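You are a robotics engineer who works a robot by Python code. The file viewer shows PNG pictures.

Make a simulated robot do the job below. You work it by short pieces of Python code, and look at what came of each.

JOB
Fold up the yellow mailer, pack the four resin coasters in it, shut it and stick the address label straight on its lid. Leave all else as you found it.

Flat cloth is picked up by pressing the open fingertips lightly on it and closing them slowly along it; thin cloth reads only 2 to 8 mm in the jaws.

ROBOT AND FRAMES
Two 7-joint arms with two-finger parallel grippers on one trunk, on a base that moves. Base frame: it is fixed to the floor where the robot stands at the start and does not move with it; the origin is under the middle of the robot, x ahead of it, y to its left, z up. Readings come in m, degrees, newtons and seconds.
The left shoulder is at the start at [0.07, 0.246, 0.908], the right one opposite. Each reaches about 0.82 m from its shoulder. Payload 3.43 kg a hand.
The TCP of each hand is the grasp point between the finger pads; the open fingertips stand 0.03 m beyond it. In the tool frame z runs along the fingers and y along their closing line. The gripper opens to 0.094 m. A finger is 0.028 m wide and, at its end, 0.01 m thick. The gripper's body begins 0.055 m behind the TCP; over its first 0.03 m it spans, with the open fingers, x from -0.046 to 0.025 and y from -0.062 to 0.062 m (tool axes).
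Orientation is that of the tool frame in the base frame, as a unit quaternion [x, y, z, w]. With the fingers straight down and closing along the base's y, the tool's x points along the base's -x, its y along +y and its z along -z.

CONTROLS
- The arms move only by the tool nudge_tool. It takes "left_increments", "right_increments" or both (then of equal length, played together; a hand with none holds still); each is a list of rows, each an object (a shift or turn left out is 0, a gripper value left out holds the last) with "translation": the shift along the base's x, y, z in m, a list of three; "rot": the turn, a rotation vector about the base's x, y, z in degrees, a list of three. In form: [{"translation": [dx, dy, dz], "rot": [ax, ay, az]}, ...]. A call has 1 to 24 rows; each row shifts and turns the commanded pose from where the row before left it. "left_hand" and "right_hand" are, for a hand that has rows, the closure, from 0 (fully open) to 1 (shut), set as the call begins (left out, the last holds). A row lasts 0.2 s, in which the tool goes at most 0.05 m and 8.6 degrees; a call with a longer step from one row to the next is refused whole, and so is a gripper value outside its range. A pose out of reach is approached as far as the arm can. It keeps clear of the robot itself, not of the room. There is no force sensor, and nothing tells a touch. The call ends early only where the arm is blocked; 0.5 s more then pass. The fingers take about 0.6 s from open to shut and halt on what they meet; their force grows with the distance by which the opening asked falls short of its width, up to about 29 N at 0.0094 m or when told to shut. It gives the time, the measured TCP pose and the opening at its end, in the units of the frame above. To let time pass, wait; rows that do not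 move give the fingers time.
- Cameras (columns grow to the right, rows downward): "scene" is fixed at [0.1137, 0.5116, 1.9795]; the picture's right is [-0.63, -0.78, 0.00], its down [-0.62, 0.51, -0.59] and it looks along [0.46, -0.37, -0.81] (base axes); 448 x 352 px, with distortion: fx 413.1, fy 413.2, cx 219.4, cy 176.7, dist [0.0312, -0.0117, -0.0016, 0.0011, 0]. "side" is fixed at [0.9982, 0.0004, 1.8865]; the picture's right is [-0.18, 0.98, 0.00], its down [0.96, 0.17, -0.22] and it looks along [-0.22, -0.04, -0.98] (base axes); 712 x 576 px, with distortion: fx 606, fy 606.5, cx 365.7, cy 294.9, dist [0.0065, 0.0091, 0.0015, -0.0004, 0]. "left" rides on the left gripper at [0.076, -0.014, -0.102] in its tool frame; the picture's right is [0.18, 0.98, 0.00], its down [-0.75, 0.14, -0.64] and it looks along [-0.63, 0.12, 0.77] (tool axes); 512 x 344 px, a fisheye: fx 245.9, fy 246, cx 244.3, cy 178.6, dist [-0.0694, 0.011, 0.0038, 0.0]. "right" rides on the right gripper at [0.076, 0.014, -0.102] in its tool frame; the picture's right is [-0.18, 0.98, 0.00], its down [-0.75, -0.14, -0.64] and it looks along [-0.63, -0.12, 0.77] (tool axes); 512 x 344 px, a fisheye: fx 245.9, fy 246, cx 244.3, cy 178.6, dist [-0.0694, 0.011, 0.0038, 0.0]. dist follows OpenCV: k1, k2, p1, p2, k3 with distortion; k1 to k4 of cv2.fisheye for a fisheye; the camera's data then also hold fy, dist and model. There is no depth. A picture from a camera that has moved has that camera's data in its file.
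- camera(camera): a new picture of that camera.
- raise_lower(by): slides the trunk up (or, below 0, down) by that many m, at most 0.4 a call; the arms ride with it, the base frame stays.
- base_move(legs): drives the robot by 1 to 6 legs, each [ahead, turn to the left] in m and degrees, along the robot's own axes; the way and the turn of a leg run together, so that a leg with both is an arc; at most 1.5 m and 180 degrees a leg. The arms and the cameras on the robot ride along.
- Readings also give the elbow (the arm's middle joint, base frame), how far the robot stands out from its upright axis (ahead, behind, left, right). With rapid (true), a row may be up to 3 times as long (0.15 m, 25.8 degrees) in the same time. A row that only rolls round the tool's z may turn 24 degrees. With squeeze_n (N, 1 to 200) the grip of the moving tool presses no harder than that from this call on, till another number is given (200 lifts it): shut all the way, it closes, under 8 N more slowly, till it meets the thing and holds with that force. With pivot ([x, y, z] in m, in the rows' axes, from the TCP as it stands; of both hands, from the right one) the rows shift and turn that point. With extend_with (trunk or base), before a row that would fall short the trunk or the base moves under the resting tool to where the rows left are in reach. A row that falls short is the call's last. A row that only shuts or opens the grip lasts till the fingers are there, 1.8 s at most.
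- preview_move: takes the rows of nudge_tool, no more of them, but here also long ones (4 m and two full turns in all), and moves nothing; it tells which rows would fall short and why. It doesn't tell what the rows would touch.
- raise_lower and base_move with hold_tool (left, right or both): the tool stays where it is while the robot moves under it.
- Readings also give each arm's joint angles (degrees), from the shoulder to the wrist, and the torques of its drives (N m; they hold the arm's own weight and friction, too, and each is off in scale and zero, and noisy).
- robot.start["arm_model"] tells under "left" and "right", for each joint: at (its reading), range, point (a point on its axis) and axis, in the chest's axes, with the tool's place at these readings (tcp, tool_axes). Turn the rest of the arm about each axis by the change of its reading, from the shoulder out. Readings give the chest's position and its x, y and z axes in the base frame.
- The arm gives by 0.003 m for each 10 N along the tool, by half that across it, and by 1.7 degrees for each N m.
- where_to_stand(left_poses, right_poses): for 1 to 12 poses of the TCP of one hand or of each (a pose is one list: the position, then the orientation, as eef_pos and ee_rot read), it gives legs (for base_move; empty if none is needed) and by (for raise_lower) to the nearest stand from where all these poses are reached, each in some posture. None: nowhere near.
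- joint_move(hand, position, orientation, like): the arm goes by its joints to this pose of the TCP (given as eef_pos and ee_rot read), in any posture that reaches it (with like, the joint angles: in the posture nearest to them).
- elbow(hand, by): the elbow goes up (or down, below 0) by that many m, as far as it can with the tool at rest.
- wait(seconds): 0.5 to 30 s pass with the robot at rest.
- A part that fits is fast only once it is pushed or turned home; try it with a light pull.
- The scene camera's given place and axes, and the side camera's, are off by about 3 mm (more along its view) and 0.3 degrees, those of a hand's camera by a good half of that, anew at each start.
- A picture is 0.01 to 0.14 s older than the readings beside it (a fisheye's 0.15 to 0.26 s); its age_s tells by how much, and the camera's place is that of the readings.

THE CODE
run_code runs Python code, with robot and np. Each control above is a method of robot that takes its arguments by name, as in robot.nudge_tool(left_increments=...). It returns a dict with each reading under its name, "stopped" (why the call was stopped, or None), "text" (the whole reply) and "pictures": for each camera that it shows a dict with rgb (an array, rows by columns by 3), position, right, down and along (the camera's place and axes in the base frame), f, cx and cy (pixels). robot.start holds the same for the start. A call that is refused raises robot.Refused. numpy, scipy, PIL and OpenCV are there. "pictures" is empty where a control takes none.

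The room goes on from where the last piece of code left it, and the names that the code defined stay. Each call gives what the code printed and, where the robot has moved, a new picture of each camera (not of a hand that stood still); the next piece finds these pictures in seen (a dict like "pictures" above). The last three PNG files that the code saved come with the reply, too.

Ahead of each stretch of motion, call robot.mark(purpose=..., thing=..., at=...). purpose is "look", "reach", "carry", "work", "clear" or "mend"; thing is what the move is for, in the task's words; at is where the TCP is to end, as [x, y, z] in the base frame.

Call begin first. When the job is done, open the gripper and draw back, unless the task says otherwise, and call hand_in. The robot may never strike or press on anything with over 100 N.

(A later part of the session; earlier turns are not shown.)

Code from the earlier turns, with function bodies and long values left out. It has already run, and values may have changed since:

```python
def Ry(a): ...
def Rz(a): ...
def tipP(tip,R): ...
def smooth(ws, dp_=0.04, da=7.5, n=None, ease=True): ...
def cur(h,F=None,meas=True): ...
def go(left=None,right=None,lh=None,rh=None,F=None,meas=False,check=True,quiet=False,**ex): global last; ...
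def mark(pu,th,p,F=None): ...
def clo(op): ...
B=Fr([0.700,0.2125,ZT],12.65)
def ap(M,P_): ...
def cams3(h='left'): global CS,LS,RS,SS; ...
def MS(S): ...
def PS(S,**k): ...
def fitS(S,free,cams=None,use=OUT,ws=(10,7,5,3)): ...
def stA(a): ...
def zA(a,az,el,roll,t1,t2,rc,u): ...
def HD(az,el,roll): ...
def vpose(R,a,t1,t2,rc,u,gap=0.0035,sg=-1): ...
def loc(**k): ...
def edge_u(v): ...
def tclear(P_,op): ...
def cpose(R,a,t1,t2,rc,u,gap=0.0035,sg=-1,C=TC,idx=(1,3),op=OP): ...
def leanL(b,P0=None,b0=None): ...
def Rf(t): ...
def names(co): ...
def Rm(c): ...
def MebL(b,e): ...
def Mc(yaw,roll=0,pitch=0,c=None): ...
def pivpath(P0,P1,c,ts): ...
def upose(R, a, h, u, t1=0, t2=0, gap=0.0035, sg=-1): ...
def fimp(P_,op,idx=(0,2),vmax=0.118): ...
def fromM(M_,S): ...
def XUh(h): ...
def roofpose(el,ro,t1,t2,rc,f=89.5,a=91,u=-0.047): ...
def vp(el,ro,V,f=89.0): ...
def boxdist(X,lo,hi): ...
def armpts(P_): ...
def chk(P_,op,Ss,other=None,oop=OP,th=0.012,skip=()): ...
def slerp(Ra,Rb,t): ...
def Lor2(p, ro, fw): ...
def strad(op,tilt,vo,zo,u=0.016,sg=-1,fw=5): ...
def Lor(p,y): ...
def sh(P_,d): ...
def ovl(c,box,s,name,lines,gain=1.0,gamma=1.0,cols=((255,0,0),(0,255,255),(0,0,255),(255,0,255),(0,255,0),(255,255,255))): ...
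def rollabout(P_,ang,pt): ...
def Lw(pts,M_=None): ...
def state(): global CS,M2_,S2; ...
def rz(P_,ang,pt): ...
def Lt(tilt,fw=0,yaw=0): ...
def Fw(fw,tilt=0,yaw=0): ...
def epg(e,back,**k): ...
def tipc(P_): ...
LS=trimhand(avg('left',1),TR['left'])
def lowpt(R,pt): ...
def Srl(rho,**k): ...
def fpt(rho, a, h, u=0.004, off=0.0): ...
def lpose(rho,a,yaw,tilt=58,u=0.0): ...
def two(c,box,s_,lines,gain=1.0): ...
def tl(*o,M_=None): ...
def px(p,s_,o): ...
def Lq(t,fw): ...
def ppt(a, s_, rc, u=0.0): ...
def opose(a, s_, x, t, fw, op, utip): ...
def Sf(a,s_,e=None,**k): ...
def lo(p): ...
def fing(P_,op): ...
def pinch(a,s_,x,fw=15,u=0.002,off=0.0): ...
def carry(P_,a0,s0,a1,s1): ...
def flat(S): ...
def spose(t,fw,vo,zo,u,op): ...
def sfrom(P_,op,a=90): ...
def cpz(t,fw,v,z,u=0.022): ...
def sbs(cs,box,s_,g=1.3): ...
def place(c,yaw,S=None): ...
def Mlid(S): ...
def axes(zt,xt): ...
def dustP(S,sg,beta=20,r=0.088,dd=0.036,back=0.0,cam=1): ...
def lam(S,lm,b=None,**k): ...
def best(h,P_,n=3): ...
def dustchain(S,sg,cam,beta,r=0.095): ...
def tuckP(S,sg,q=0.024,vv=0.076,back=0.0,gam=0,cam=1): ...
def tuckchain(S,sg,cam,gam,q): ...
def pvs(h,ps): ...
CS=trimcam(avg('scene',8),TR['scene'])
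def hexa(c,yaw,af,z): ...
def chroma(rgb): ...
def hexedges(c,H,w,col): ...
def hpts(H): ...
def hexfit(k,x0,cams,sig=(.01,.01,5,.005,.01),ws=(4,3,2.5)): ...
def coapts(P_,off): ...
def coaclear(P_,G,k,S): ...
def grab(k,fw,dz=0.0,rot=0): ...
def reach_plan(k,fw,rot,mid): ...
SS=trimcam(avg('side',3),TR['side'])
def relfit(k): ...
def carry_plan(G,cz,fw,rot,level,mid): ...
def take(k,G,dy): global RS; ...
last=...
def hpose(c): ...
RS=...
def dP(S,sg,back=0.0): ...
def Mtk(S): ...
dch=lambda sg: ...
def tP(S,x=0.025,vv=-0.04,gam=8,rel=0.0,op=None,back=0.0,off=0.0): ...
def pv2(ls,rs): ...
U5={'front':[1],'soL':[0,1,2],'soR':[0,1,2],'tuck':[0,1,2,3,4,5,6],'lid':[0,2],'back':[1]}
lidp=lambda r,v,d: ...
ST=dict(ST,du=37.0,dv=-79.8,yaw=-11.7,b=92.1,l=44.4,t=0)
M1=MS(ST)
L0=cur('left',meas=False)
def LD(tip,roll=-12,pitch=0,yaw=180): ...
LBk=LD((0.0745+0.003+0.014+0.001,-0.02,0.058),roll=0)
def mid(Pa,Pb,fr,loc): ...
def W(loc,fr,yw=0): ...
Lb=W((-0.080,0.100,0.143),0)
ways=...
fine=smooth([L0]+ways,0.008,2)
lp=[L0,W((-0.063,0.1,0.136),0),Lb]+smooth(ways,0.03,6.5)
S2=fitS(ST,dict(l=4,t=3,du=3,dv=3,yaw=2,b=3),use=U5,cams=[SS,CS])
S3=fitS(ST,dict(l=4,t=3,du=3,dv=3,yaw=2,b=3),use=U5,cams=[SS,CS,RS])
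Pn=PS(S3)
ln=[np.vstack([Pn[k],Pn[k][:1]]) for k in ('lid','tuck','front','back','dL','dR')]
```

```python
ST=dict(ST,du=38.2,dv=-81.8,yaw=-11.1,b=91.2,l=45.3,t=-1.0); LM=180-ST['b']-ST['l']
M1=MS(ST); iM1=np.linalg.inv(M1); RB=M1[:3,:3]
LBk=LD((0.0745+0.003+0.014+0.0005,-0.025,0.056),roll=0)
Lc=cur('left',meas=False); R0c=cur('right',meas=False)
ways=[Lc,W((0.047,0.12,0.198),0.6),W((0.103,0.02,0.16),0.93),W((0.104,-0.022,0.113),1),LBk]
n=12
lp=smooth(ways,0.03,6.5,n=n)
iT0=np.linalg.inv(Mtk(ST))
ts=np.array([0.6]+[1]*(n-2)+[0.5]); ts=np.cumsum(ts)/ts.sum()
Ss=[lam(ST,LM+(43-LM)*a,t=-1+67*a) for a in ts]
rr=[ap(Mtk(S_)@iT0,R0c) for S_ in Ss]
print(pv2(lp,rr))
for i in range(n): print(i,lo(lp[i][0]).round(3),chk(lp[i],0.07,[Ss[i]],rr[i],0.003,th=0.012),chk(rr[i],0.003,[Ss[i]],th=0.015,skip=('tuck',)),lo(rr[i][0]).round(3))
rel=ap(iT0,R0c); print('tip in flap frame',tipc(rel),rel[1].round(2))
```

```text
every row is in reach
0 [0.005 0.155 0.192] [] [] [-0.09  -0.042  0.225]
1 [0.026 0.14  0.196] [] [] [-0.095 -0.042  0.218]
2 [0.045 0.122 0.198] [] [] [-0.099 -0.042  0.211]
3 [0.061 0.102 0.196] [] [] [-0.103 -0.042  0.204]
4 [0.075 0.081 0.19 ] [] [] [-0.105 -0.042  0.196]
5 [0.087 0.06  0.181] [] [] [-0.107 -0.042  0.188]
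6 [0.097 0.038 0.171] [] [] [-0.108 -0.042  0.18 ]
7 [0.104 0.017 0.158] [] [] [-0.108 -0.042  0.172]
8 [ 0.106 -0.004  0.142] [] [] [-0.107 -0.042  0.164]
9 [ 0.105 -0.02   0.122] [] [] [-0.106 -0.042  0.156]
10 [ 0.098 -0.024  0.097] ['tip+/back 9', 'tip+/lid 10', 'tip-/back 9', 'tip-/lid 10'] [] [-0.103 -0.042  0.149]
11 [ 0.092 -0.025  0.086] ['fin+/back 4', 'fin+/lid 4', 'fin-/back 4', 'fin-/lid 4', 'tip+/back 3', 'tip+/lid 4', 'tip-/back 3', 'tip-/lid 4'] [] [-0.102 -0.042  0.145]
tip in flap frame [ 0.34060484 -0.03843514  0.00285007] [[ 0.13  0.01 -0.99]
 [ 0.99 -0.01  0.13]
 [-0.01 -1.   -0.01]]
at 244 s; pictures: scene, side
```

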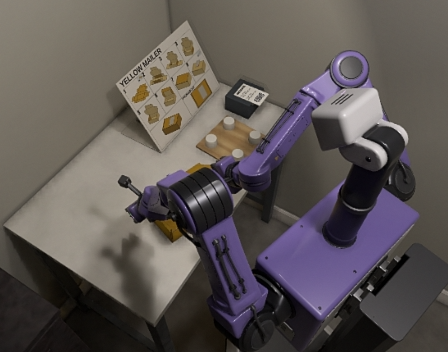

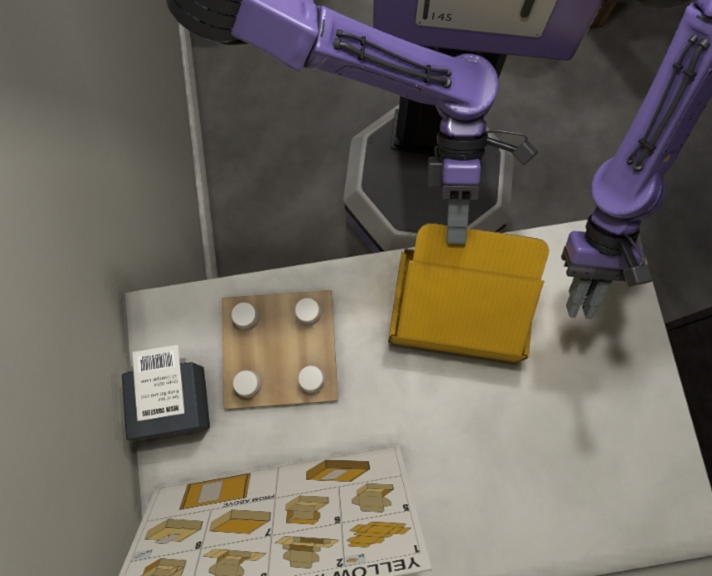

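```python
mark('work','tuck flap of the yellow mailer',rr[-1][0])
go(left=lp,right=rr,lh=clo(0.07))
cams3()
S1=Ss[-1]
S2=fitS(S1,dict(l=4,t=4,du=4,dv=3,yaw=2,b=3),use=U5,cams=[SS,CS])
S3=fitS(S2,dict(l=4,t=4,du=3,dv=3,yaw=2,b=3),use=U5,cams=[SS,CS,RS])
Pn=PS(S2); ln=[np.vstack([Pn[k],Pn[k][:1]]) for k in ('lid','tuck','front','back','dL','dR')]
ovl(RS,(0,0,400,300),2,'a.png',ln,1.3)
ovl(SS,(370,190,590,400),4,'b.png',ln)
ovl(LS,(60,0,460,280),2,'c.png',ln)
print(180-S2['b']-S2['l'],last['right_opening'])
```

```text
t 249.2 stopped None
left box [ 0.1231 -0.1387  0.0847] z [ 0. -0. -1.] x [ 0.98 -0.19  0.  ] open 0.0703 [97.8, -7.9, 46.4, 39.9, 107.9, 82.4, 11.3]
right box [-0.0716 -0.1186  0.1446] z [ 0.92 -0.05  0.39] x [ 0.07  1.   -0.05] open 0.0018 [62.0, 20.3, 62.8, 110.6, -108.7, 133.5, -35.7]
base [0.227, 0.0562, 3.6] chest z 1.152
 err left [ 0.8 -0.3 -1.3] [-0.3 -0.2 -0.1]
 err right [-0.3 -0.5 -0.4] [-0.3  0.4 -0.1]
{'l': 48.5, 't': 64.1, 'du': 42.8, 'dv': -81.3, 'yaw': -10.8, 'b': 90.9} [48, 58] 0.26
{'l': 47.9, 't': 63.2, 'du': 42.6, 'dv': -80.9, 'yaw': -10.9, 'b': 90.5} [47, 58, 3] 0.26
40.61461292217996 0.0018
at 249 s; pictures: scene, right, left, side, a.png, b.png, c.png
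```

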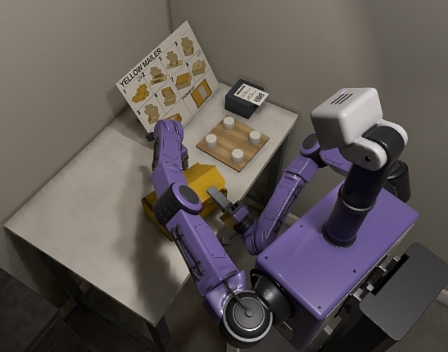

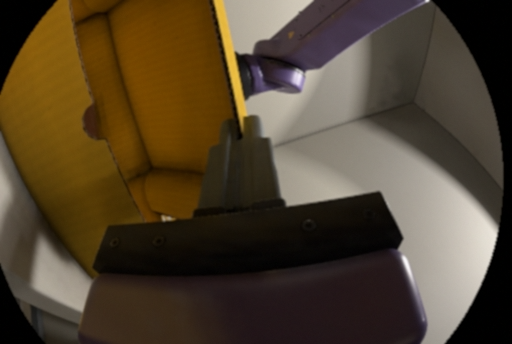

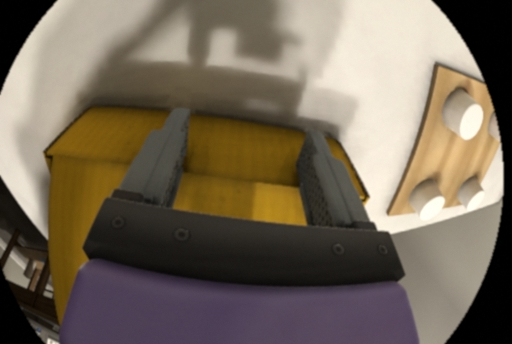

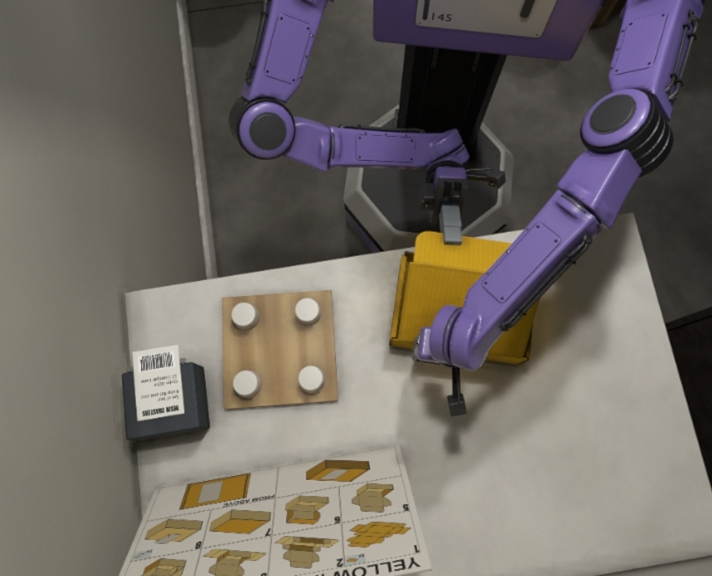

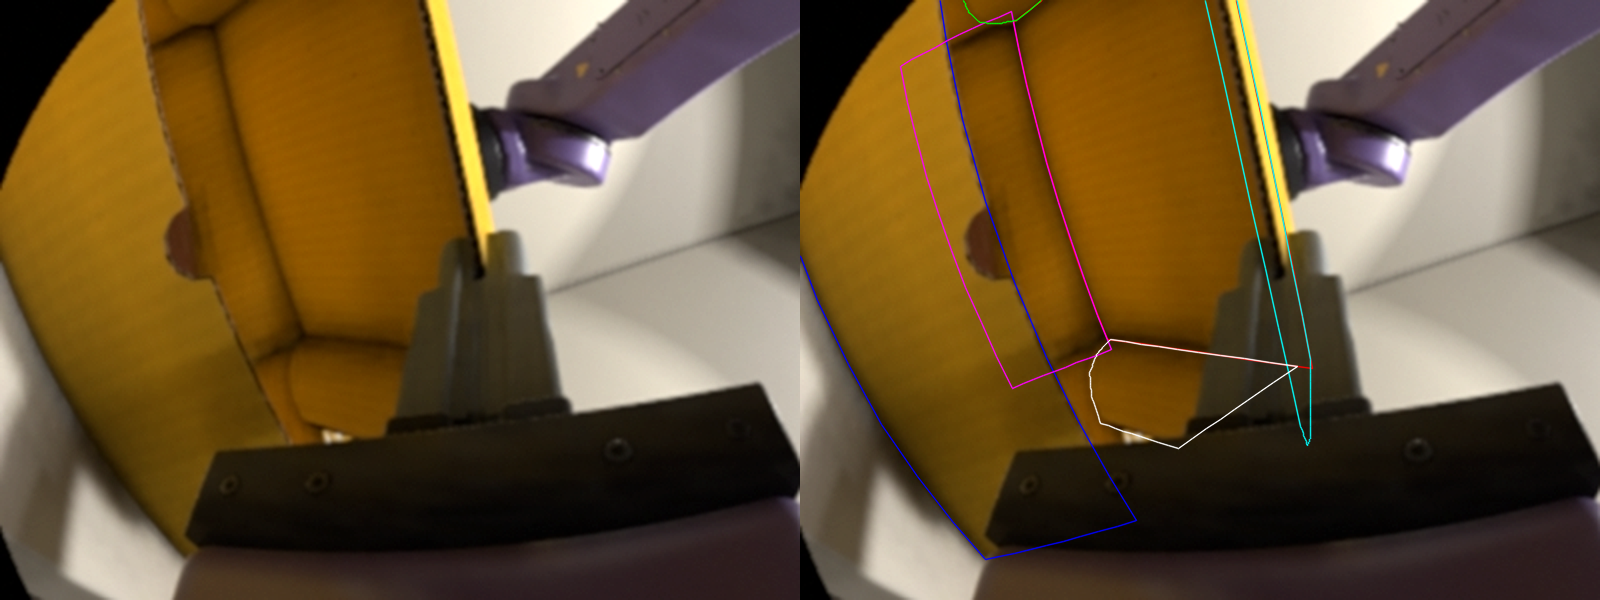

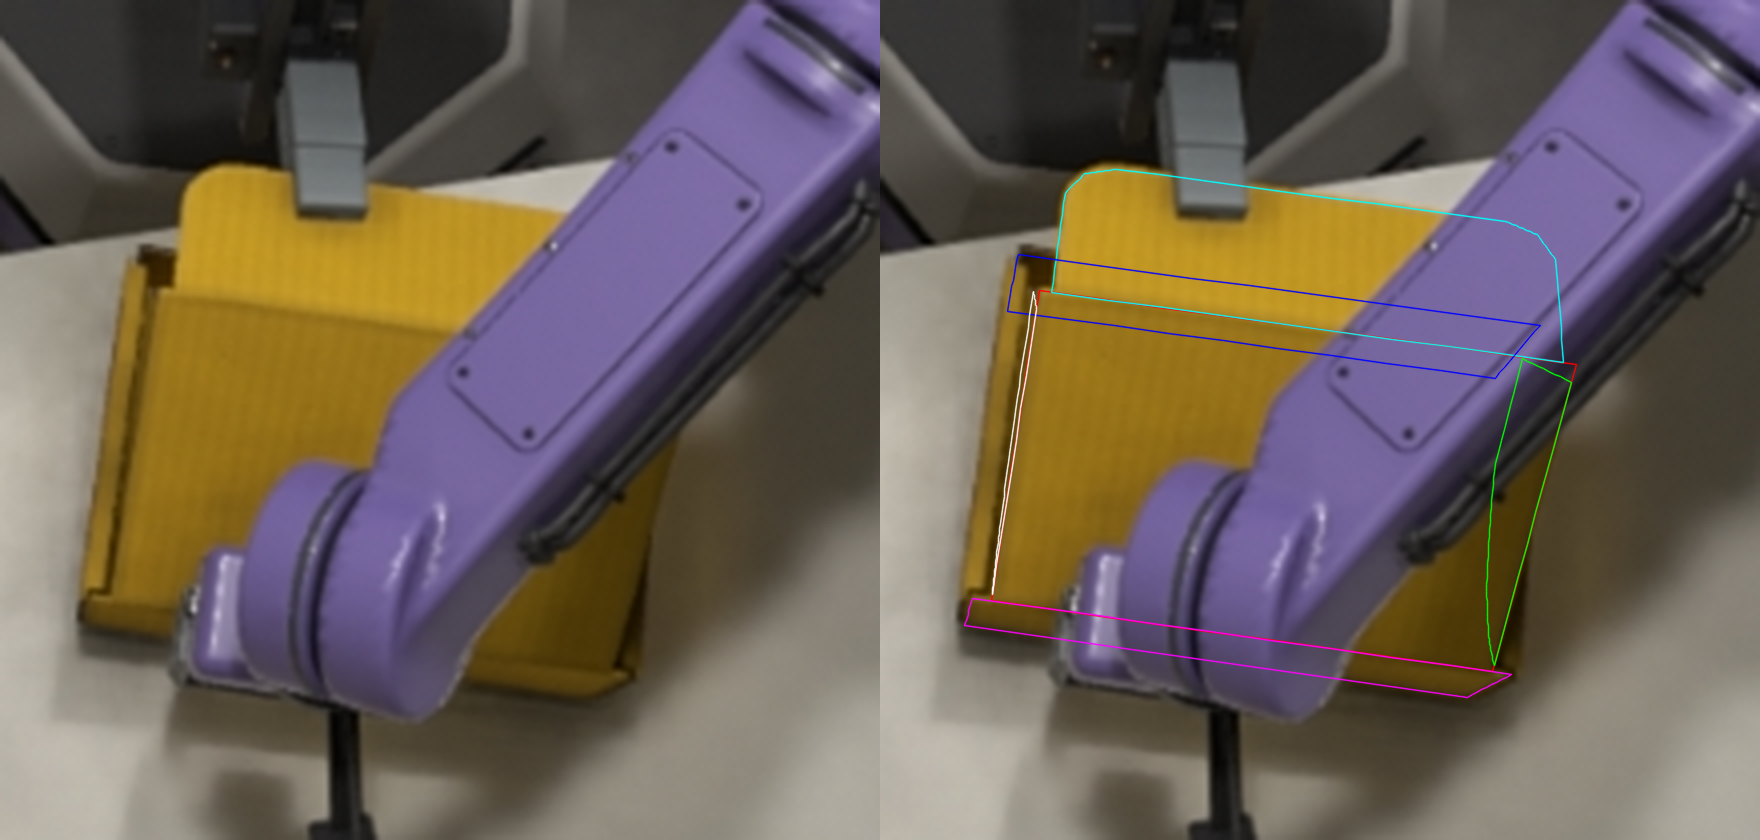

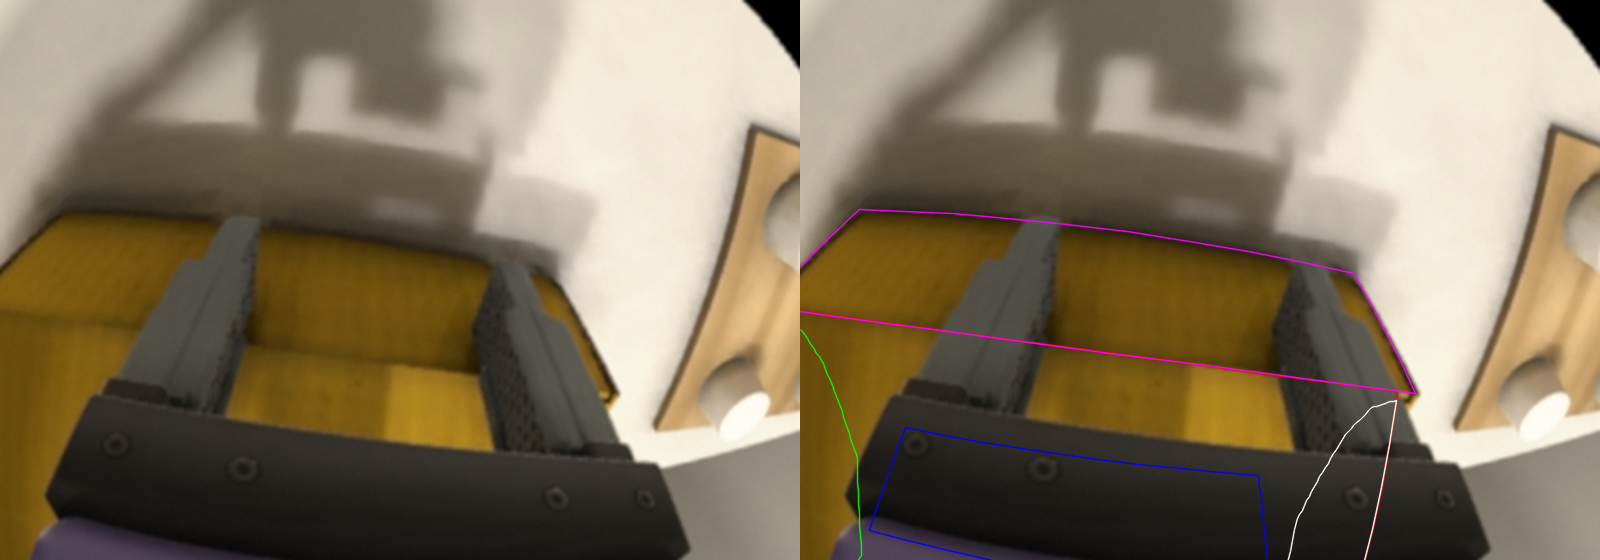

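```python
ST=dict(S2,t=63.8,l=48.2,b=90.7); LM=180-ST['b']-ST['l']
M1=MS(ST); iM1=np.linalg.inv(M1); RB=M1[:3,:3]
R0c=cur('right',meas=False)
rel0=ap(np.linalg.inv(Mtk(ST)),R0c); print(tipc(rel0),rel0[1].round(3)); print(B.l(np.array(last['right_elbow'])) if 'right_elbow' in last else [k for k in last])
tc=tipc(rel0); Rr0=rel0[1]; sgy=np.sign(-Rr0[2,1])
piv=tc+sgy*Rr0[:,1]*0.0017
def fP(lm,tau,rel,op,S0=None,piv_=None,gm=0.0):
    S_=lam(S0 or ST,lm,t=tau); R_=Ry(rel)@Rz(gm)@Rr0; upv=sgy*R_[:,1]; pv_=piv if piv_ is None else piv_
    if rel<=90: e=pv_
    else:
        u90=sgy*(Ry(90)@Rz(gm)@Rr0)[:,1]; e=pv_+0.008*u90-0.008*upv
    return ap(Mtk(S_),tipP(e-upv*op/2,R_)),S_
def seq(keys,op,ns,**k):
    o=[]
    for a,b,n_ in zip(keys[:-1],keys[1:],ns):
        for j in range(1,n_+1): o.append(fP(*(np.array(a)+(np.array(b)-np.array(a))*j/n_),op,**k))
    return o
s1=seq([(LM,63.8,0),(41,76,28)],0.016,[3])
s2=seq([(41,76,28),(39.5,88,65),(36,101,104)],0.033,[4,4])
s3=seq([(36,101,104),(32,108,122),(20,108,135)],0.033,[2,4])
for P_,S_ in s1+s2+s3:
    print(lo(P_[0]).round(3),np.degrees(np.arcsin(P_[1][2,2])).round(0),round(180-S_['b']-S_['l'],1),round(S_['t'],1),chk(P_,0.033,[S_],cur('left'),0.07,th=0.012))
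print(pvs('right',[x[0] for x in s1+s2+s3]))
```

```text
[ 0.34112341 -0.03978206 -0.0009896 ] [[ 0.127  0.01  -0.992]
 [ 0.992 -0.005  0.126]
 [-0.004 -1.    -0.011]]
[-0.23818771 -0.41419222  0.2071    ]
[-0.105 -0.044  0.138] 18.0 41.1 67.9 ['tip+/tuck 11']
[-0.105 -0.044  0.138] 13.0 41.0 71.9 ['fin-/tuck 12', 'tip+/tuck 10', 'tip-/tuck 12']
[-0.104 -0.044  0.137] 8.0 41.0 76.0 ['fin-/tuck 9', 'tip+/tuck 9', 'tip-/tuck 8']
[-0.104 -0.043  0.129] 2.0 40.6 79.0 ['tip+/tuck 2']
[-0.105 -0.043  0.129] -4.0 40.2 82.0 ['tip+/tuck 1', 'tip-/tuck 11']
[-0.105 -0.043  0.129] -10.0 39.9 85.0 ['tip+/tuck 1', 'tip-/tuck 10']
[-0.105 -0.043  0.13 ] -16.0 39.5 88.0 ['tip+/tuck 1', 'tip-/tuck 8']
[-0.105 -0.043  0.129] -21.0 38.6 91.2 ['tip+/tuck 1', 'tip-/tuck 7']
[-0.104 -0.043  0.128] -27.0 37.8 94.5 ['tip+/tuck 1', 'tip-/tuck 7']
[-0.103 -0.043  0.128] -32.0 36.9 97.8 ['tip+/tuck 1', 'tip-/tuck 9']
[-0.102 -0.043  0.129] -38.0 36.0 101.0 ['tip+/tuck 1']
[-0.102 -0.043  0.125] -41.0 34.0 104.5 ['tip+/tuck 0']
[-0.101 -0.043  0.122] -45.0 32.0 108.0 ['tip+/tuck 0']
[-0.103 -0.043  0.115] -45.0 29.0 108.0 ['tip+/tuck 0']
[-0.105 -0.043  0.108] -45.0 26.0 108.0 ['tip+/tuck 0']
[-0.106 -0.043  0.101] -46.0 23.0 108.0 ['tip+/tuck 0']
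[-0.107 -0.043  0.093] -46.0 20.0 108.0 ['tip+/front 7', 'tip+/tuck 0']
every row is in reach
at 249 s; pictures: scene, side
```

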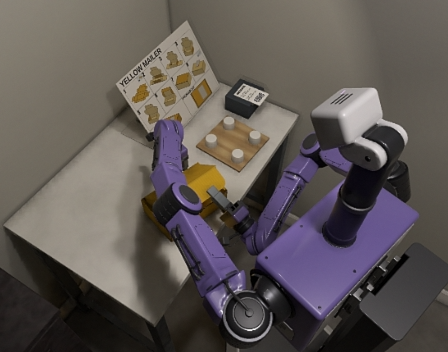

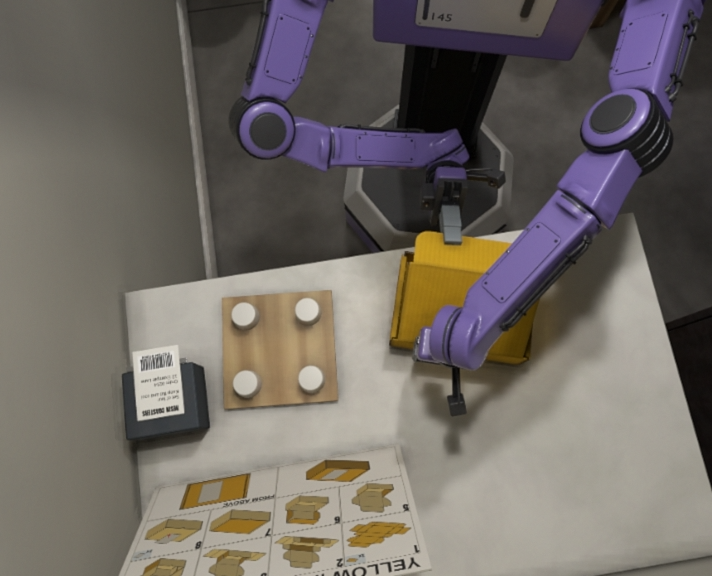

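```python
mark('work','tuck flap of the yellow mailer',s2[-1][0][0])
go(right=[x[0] for x in s1],rh=clo(0.016))
def look(S1,free=dict(l=5,t=8,du=2,dv=2,yaw=1.5,b=2),rb=(0,0,400,300)):
    cams3()
    S2=fitS(S1,free,use=U5,cams=[SS,CS])
    Pn=PS(S2); ln=[np.vstack([Pn[k],Pn[k][:1]]) for k in ('lid','tuck','front','back','dL','dR')]
    ovl(RS,rb,2,'a.png',ln,1.3)
    ovl(SS,(370,190,590,400),4,'b.png',ln)
    ovl(CS,(130,150,260,260),6,'c.png',ln,1.3)
    print('lam',180-S2['b']-S2['l'],'t',S2['t']); return S2
S2=look(s1[-1][1])
```

```text
t 250.4 stopped None
left box [ 0.1232 -0.1384  0.0848] z [ 0.01 -0.   -1.  ] x [ 0.98 -0.19  0.01] open 0.0703 [97.7, -8.0, 46.3, 39.7, 107.8, 82.4, 11.4]
right box [-0.0725 -0.1191  0.1369] z [ 0.99 -0.06  0.13] x [ 0.06  1.   -0.01] open 0.0164 [66.0, 21.3, 63.7, 118.4, -89.9, 131.6, -33.2]
base [0.2269, 0.0562, 3.6] chest z 1.1523
 err right [-3.2 -0.6 -0.3] [-0.1 -0.1 -0. ]
{'l': 49.7, 't': 70.2, 'du': 43.1, 'dv': -81.2, 'yaw': -10.7, 'b': 90.8} [48, 61] 0.27
lam 39.53864818473584 t 70.19027566364957
at 250 s; pictures: scene, right, side, a.png, b.png, c.png
```

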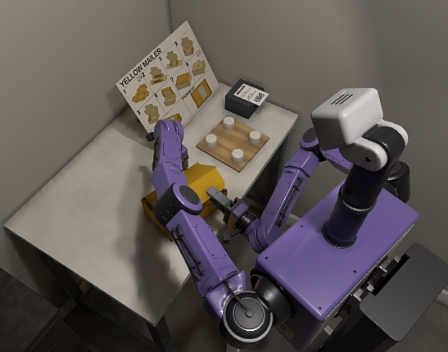

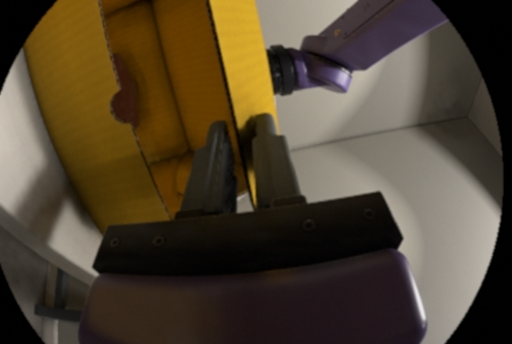

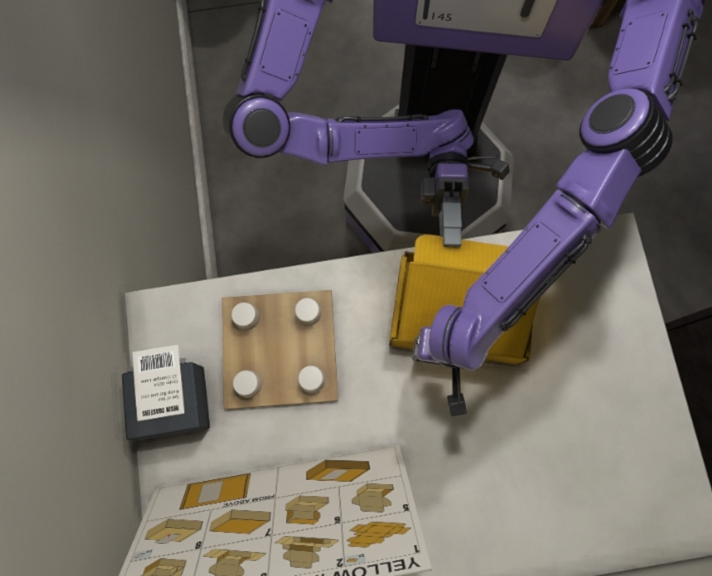

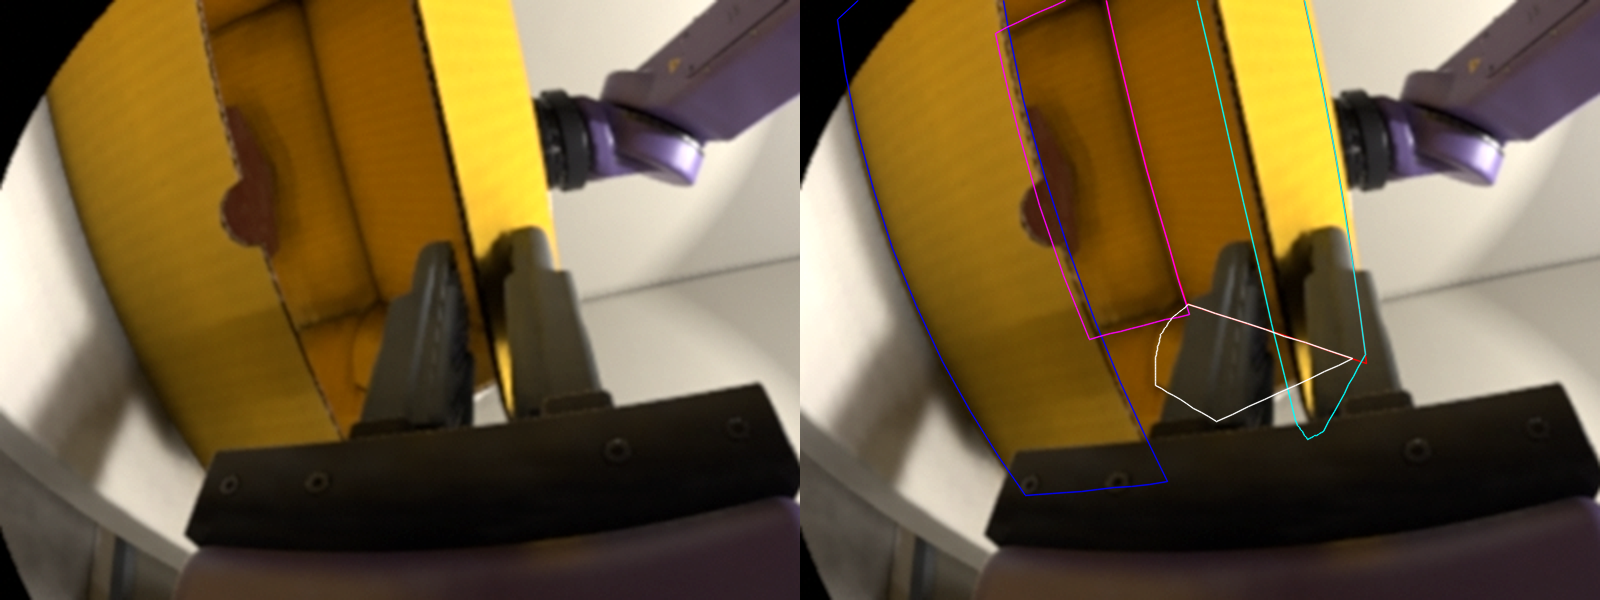

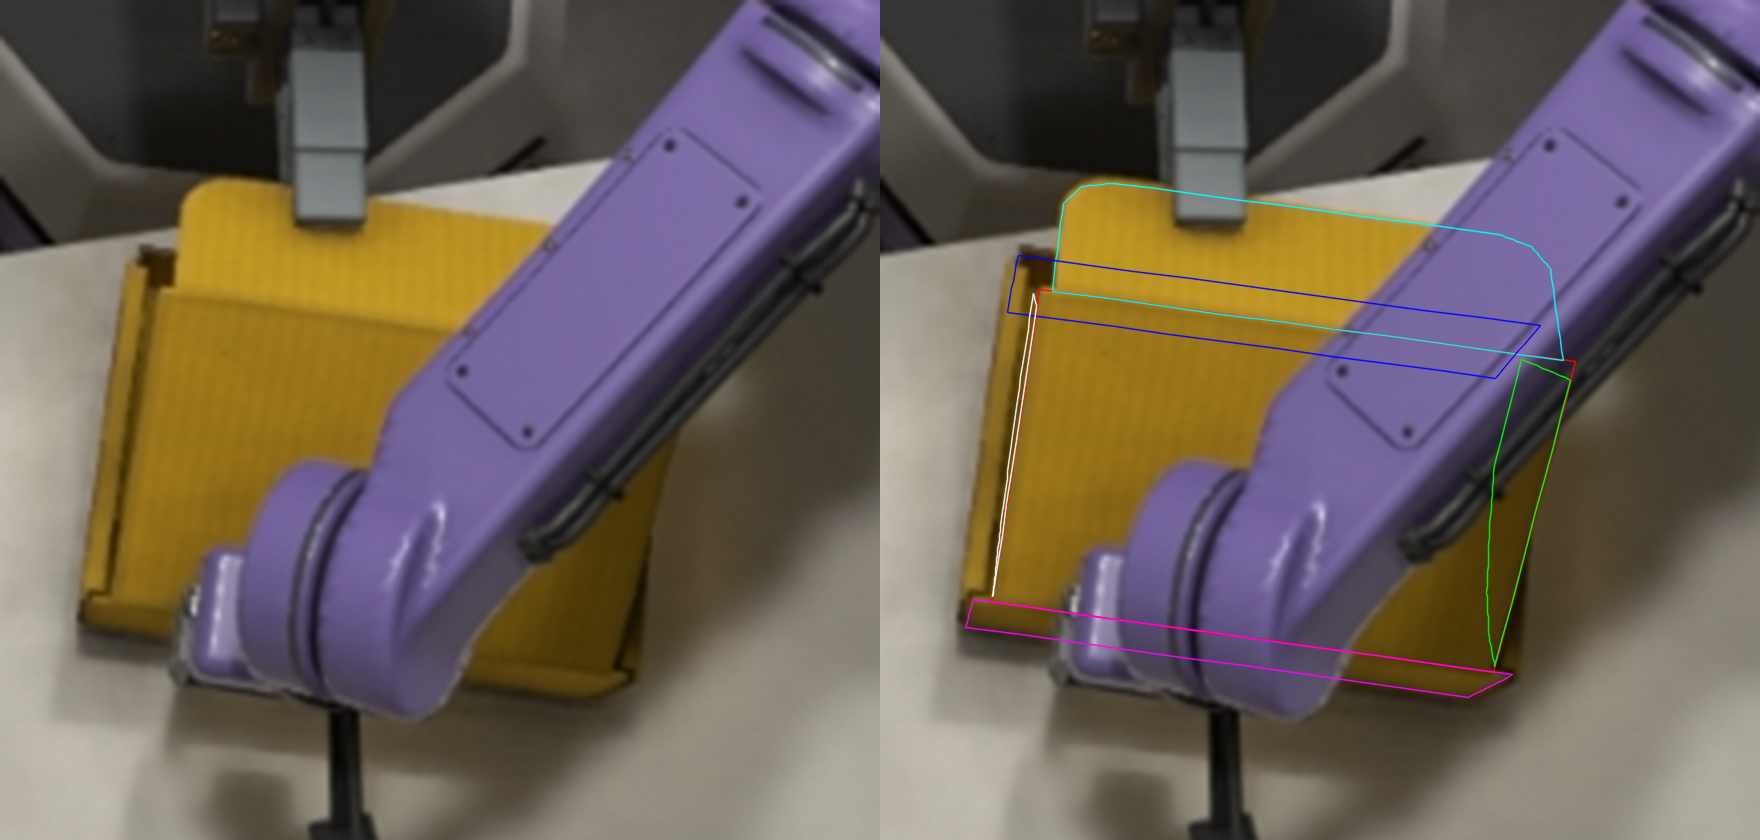

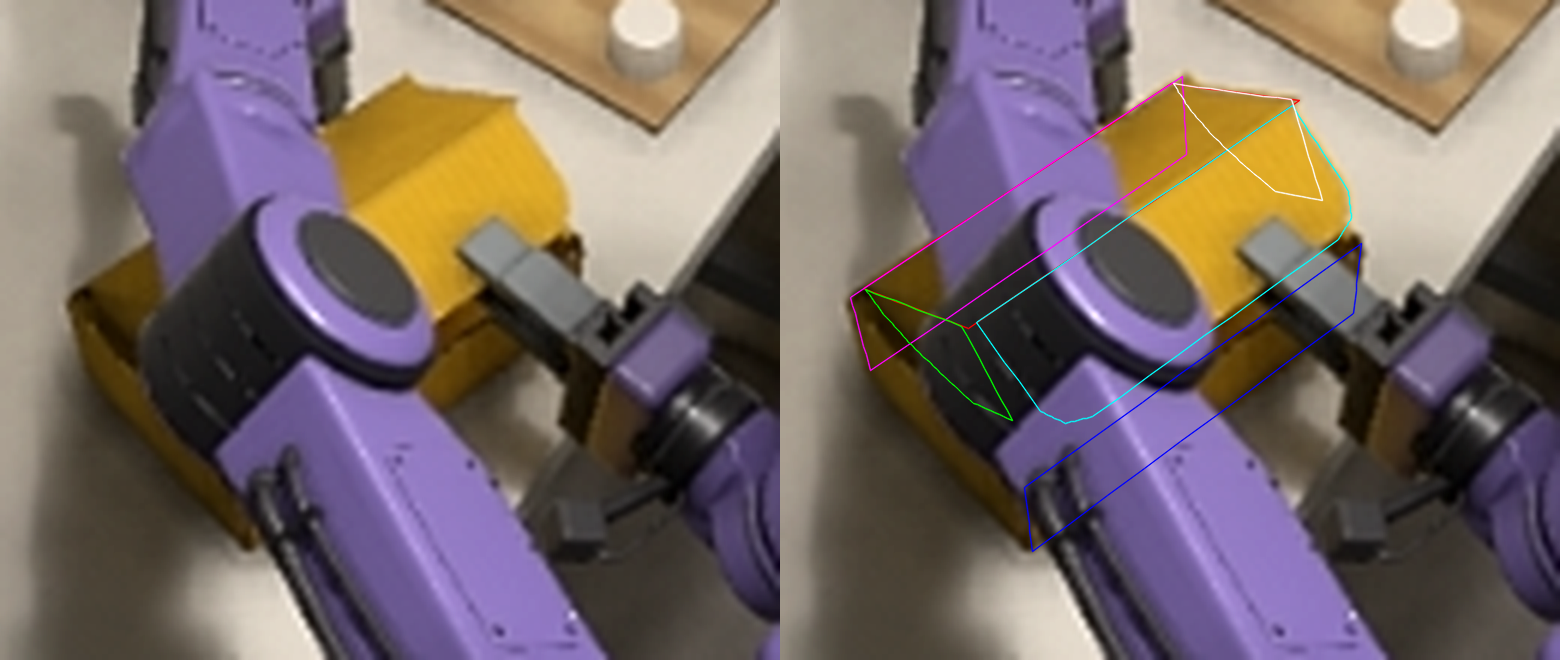

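```python
q0=np.array(last['right_torques']) if 'right_torques' in last else None
print([k for k in last if 'right' in k])
go(right=[x[0] for x in s2],rh=clo(0.033))
S2=look(dict(s2[-1][1],t=96))
```

```text
['right_eef_pos', 'right_ee_rot', 'right_opening', 'right_joint angles', 'right_joint torques', 'right_elbow', "right joints allow a turn about the tool's z of"]
t 252.7 stopped None
left box [ 0.1233 -0.1385  0.0849] z [ 0.01 -0.   -1.  ] x [ 0.98 -0.19  0.01] open 0.0704 [97.7, -8.0, 46.3, 39.7, 107.8, 82.4, 11.4]
right box [-0.0684 -0.1193  0.1306] z [ 0.79 -0.02 -0.61] x [0.09 0.99 0.08] open 0.0327 [67.1, 28.1, 87.3, 128.4, -24.2, 114.4, -31.8]
base [0.2269, 0.0562, 3.6] chest z 1.1524
 err right [-1.3 -0.5  1.9] [-0.  -0.2  0.2]
{'l': 54.7, 't': 95.8, 'du': 42.5, 'dv': -80.0, 'yaw': -11.1, 'b': 90.3} [49, 56] 0.28
lam 35.04803608423453 t 95.77447444288966
at 253 s; pictures: scene, right, side, a.png, b.png, c.png
```

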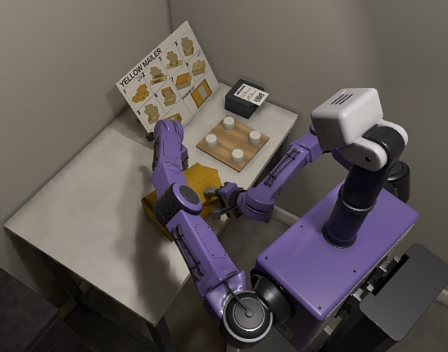

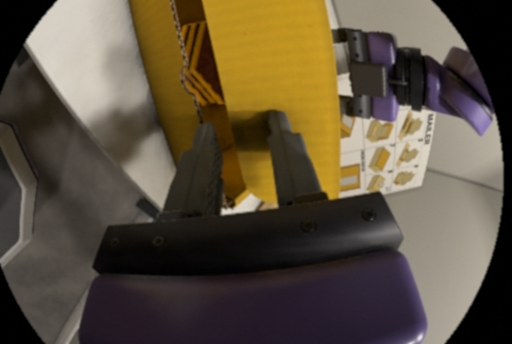

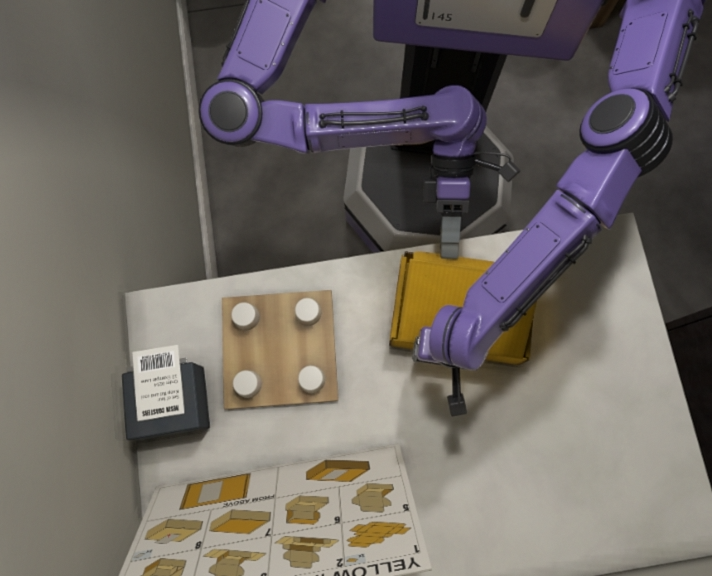

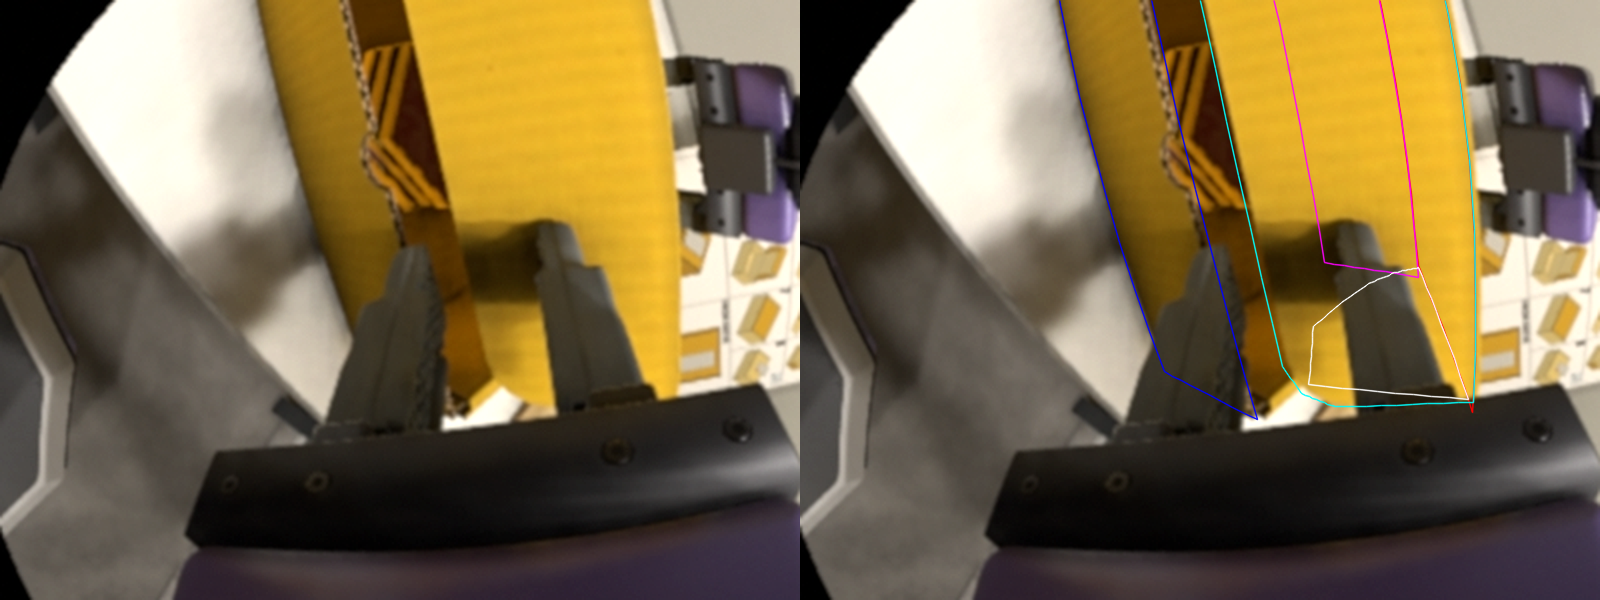

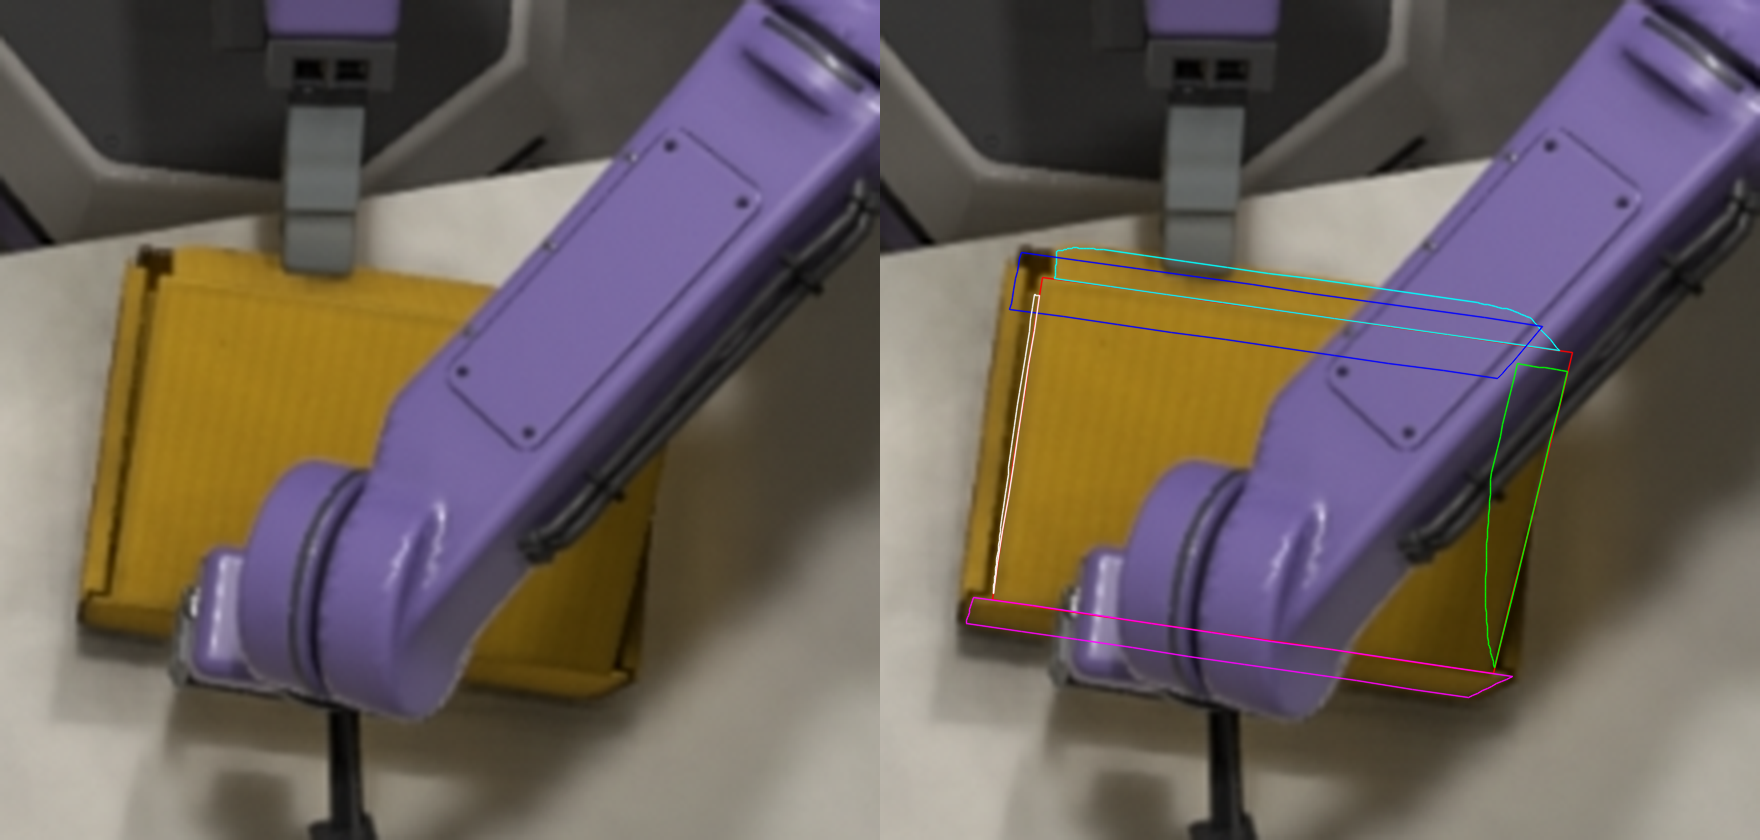

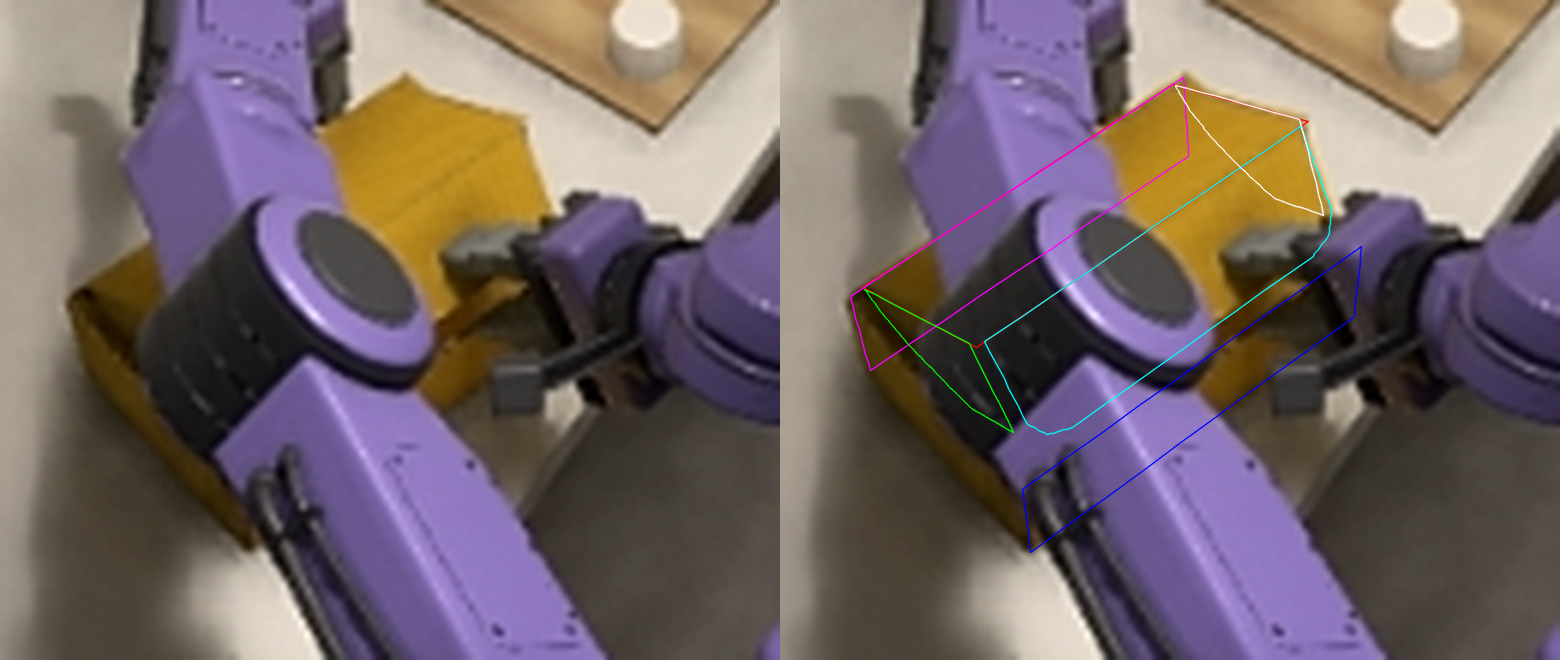

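```python
s3=seq([(36,101,104),(33.5,114,125)],0.033,[3])
for P_,S_ in s3: print(lo(P_[0]).round(3),chk(P_,0.033,[S_],cur('left'),0.07,th=0.012))
mark('work','tuck flap of the yellow mailer',s3[-1][0][0])
qr0=np.array(last['right_joint torques']); ql0=np.array(last['left_joint torques'])
go(right=[x[0] for x in s3])
print(np.array(last['right_joint torques'])-qr0, np.array(last['left_joint torques'])-ql0)
S2=look(lam(S2,32.5,t=108))
```

```text
[-0.1   -0.043  0.127] ['tip+/tuck 0']
[-0.098 -0.043  0.125] ['tip+/tuck 0']
[-0.096 -0.043  0.123] ['tip+/tuck 0', 'tip-/front 11']
t 253.7 stopped None
left box [ 0.1233 -0.1385  0.0849] z [ 0.01 -0.   -1.  ] x [ 0.98 -0.19  0.01] open 0.0704 [97.7, -8.0, 46.3, 39.7, 107.8, 82.4, 11.4]
right box [-0.0649 -0.1199  0.1247] z [ 0.73 -0.01 -0.68] x [0.1  0.99 0.09] open 0.0325 [66.1, 28.4, 90.7, 126.7, -16.9, 112.4, -33.3]
base [0.2269, 0.0562, 3.6] chest z 1.1524
 err right [-3.7  0.1  1.6] [-0.2 -0.2  0.2]
[ 1.02  0.56  0.84 -0.88 -0.12 -0.21 -0.17] [-0.32 -0.44 -0.12 -0.11 -0.02  0.01  0.01]
{'l': 57.1, 't': 100.2, 'du': 42.7, 'dv': -80.3, 'yaw': -11.0, 'b': 90.4} [60, 55] 0.28
lam 32.495015689025685 t 100.17902448662605
at 254 s; pictures: scene, right, side, a.png, b.png, c.png
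```

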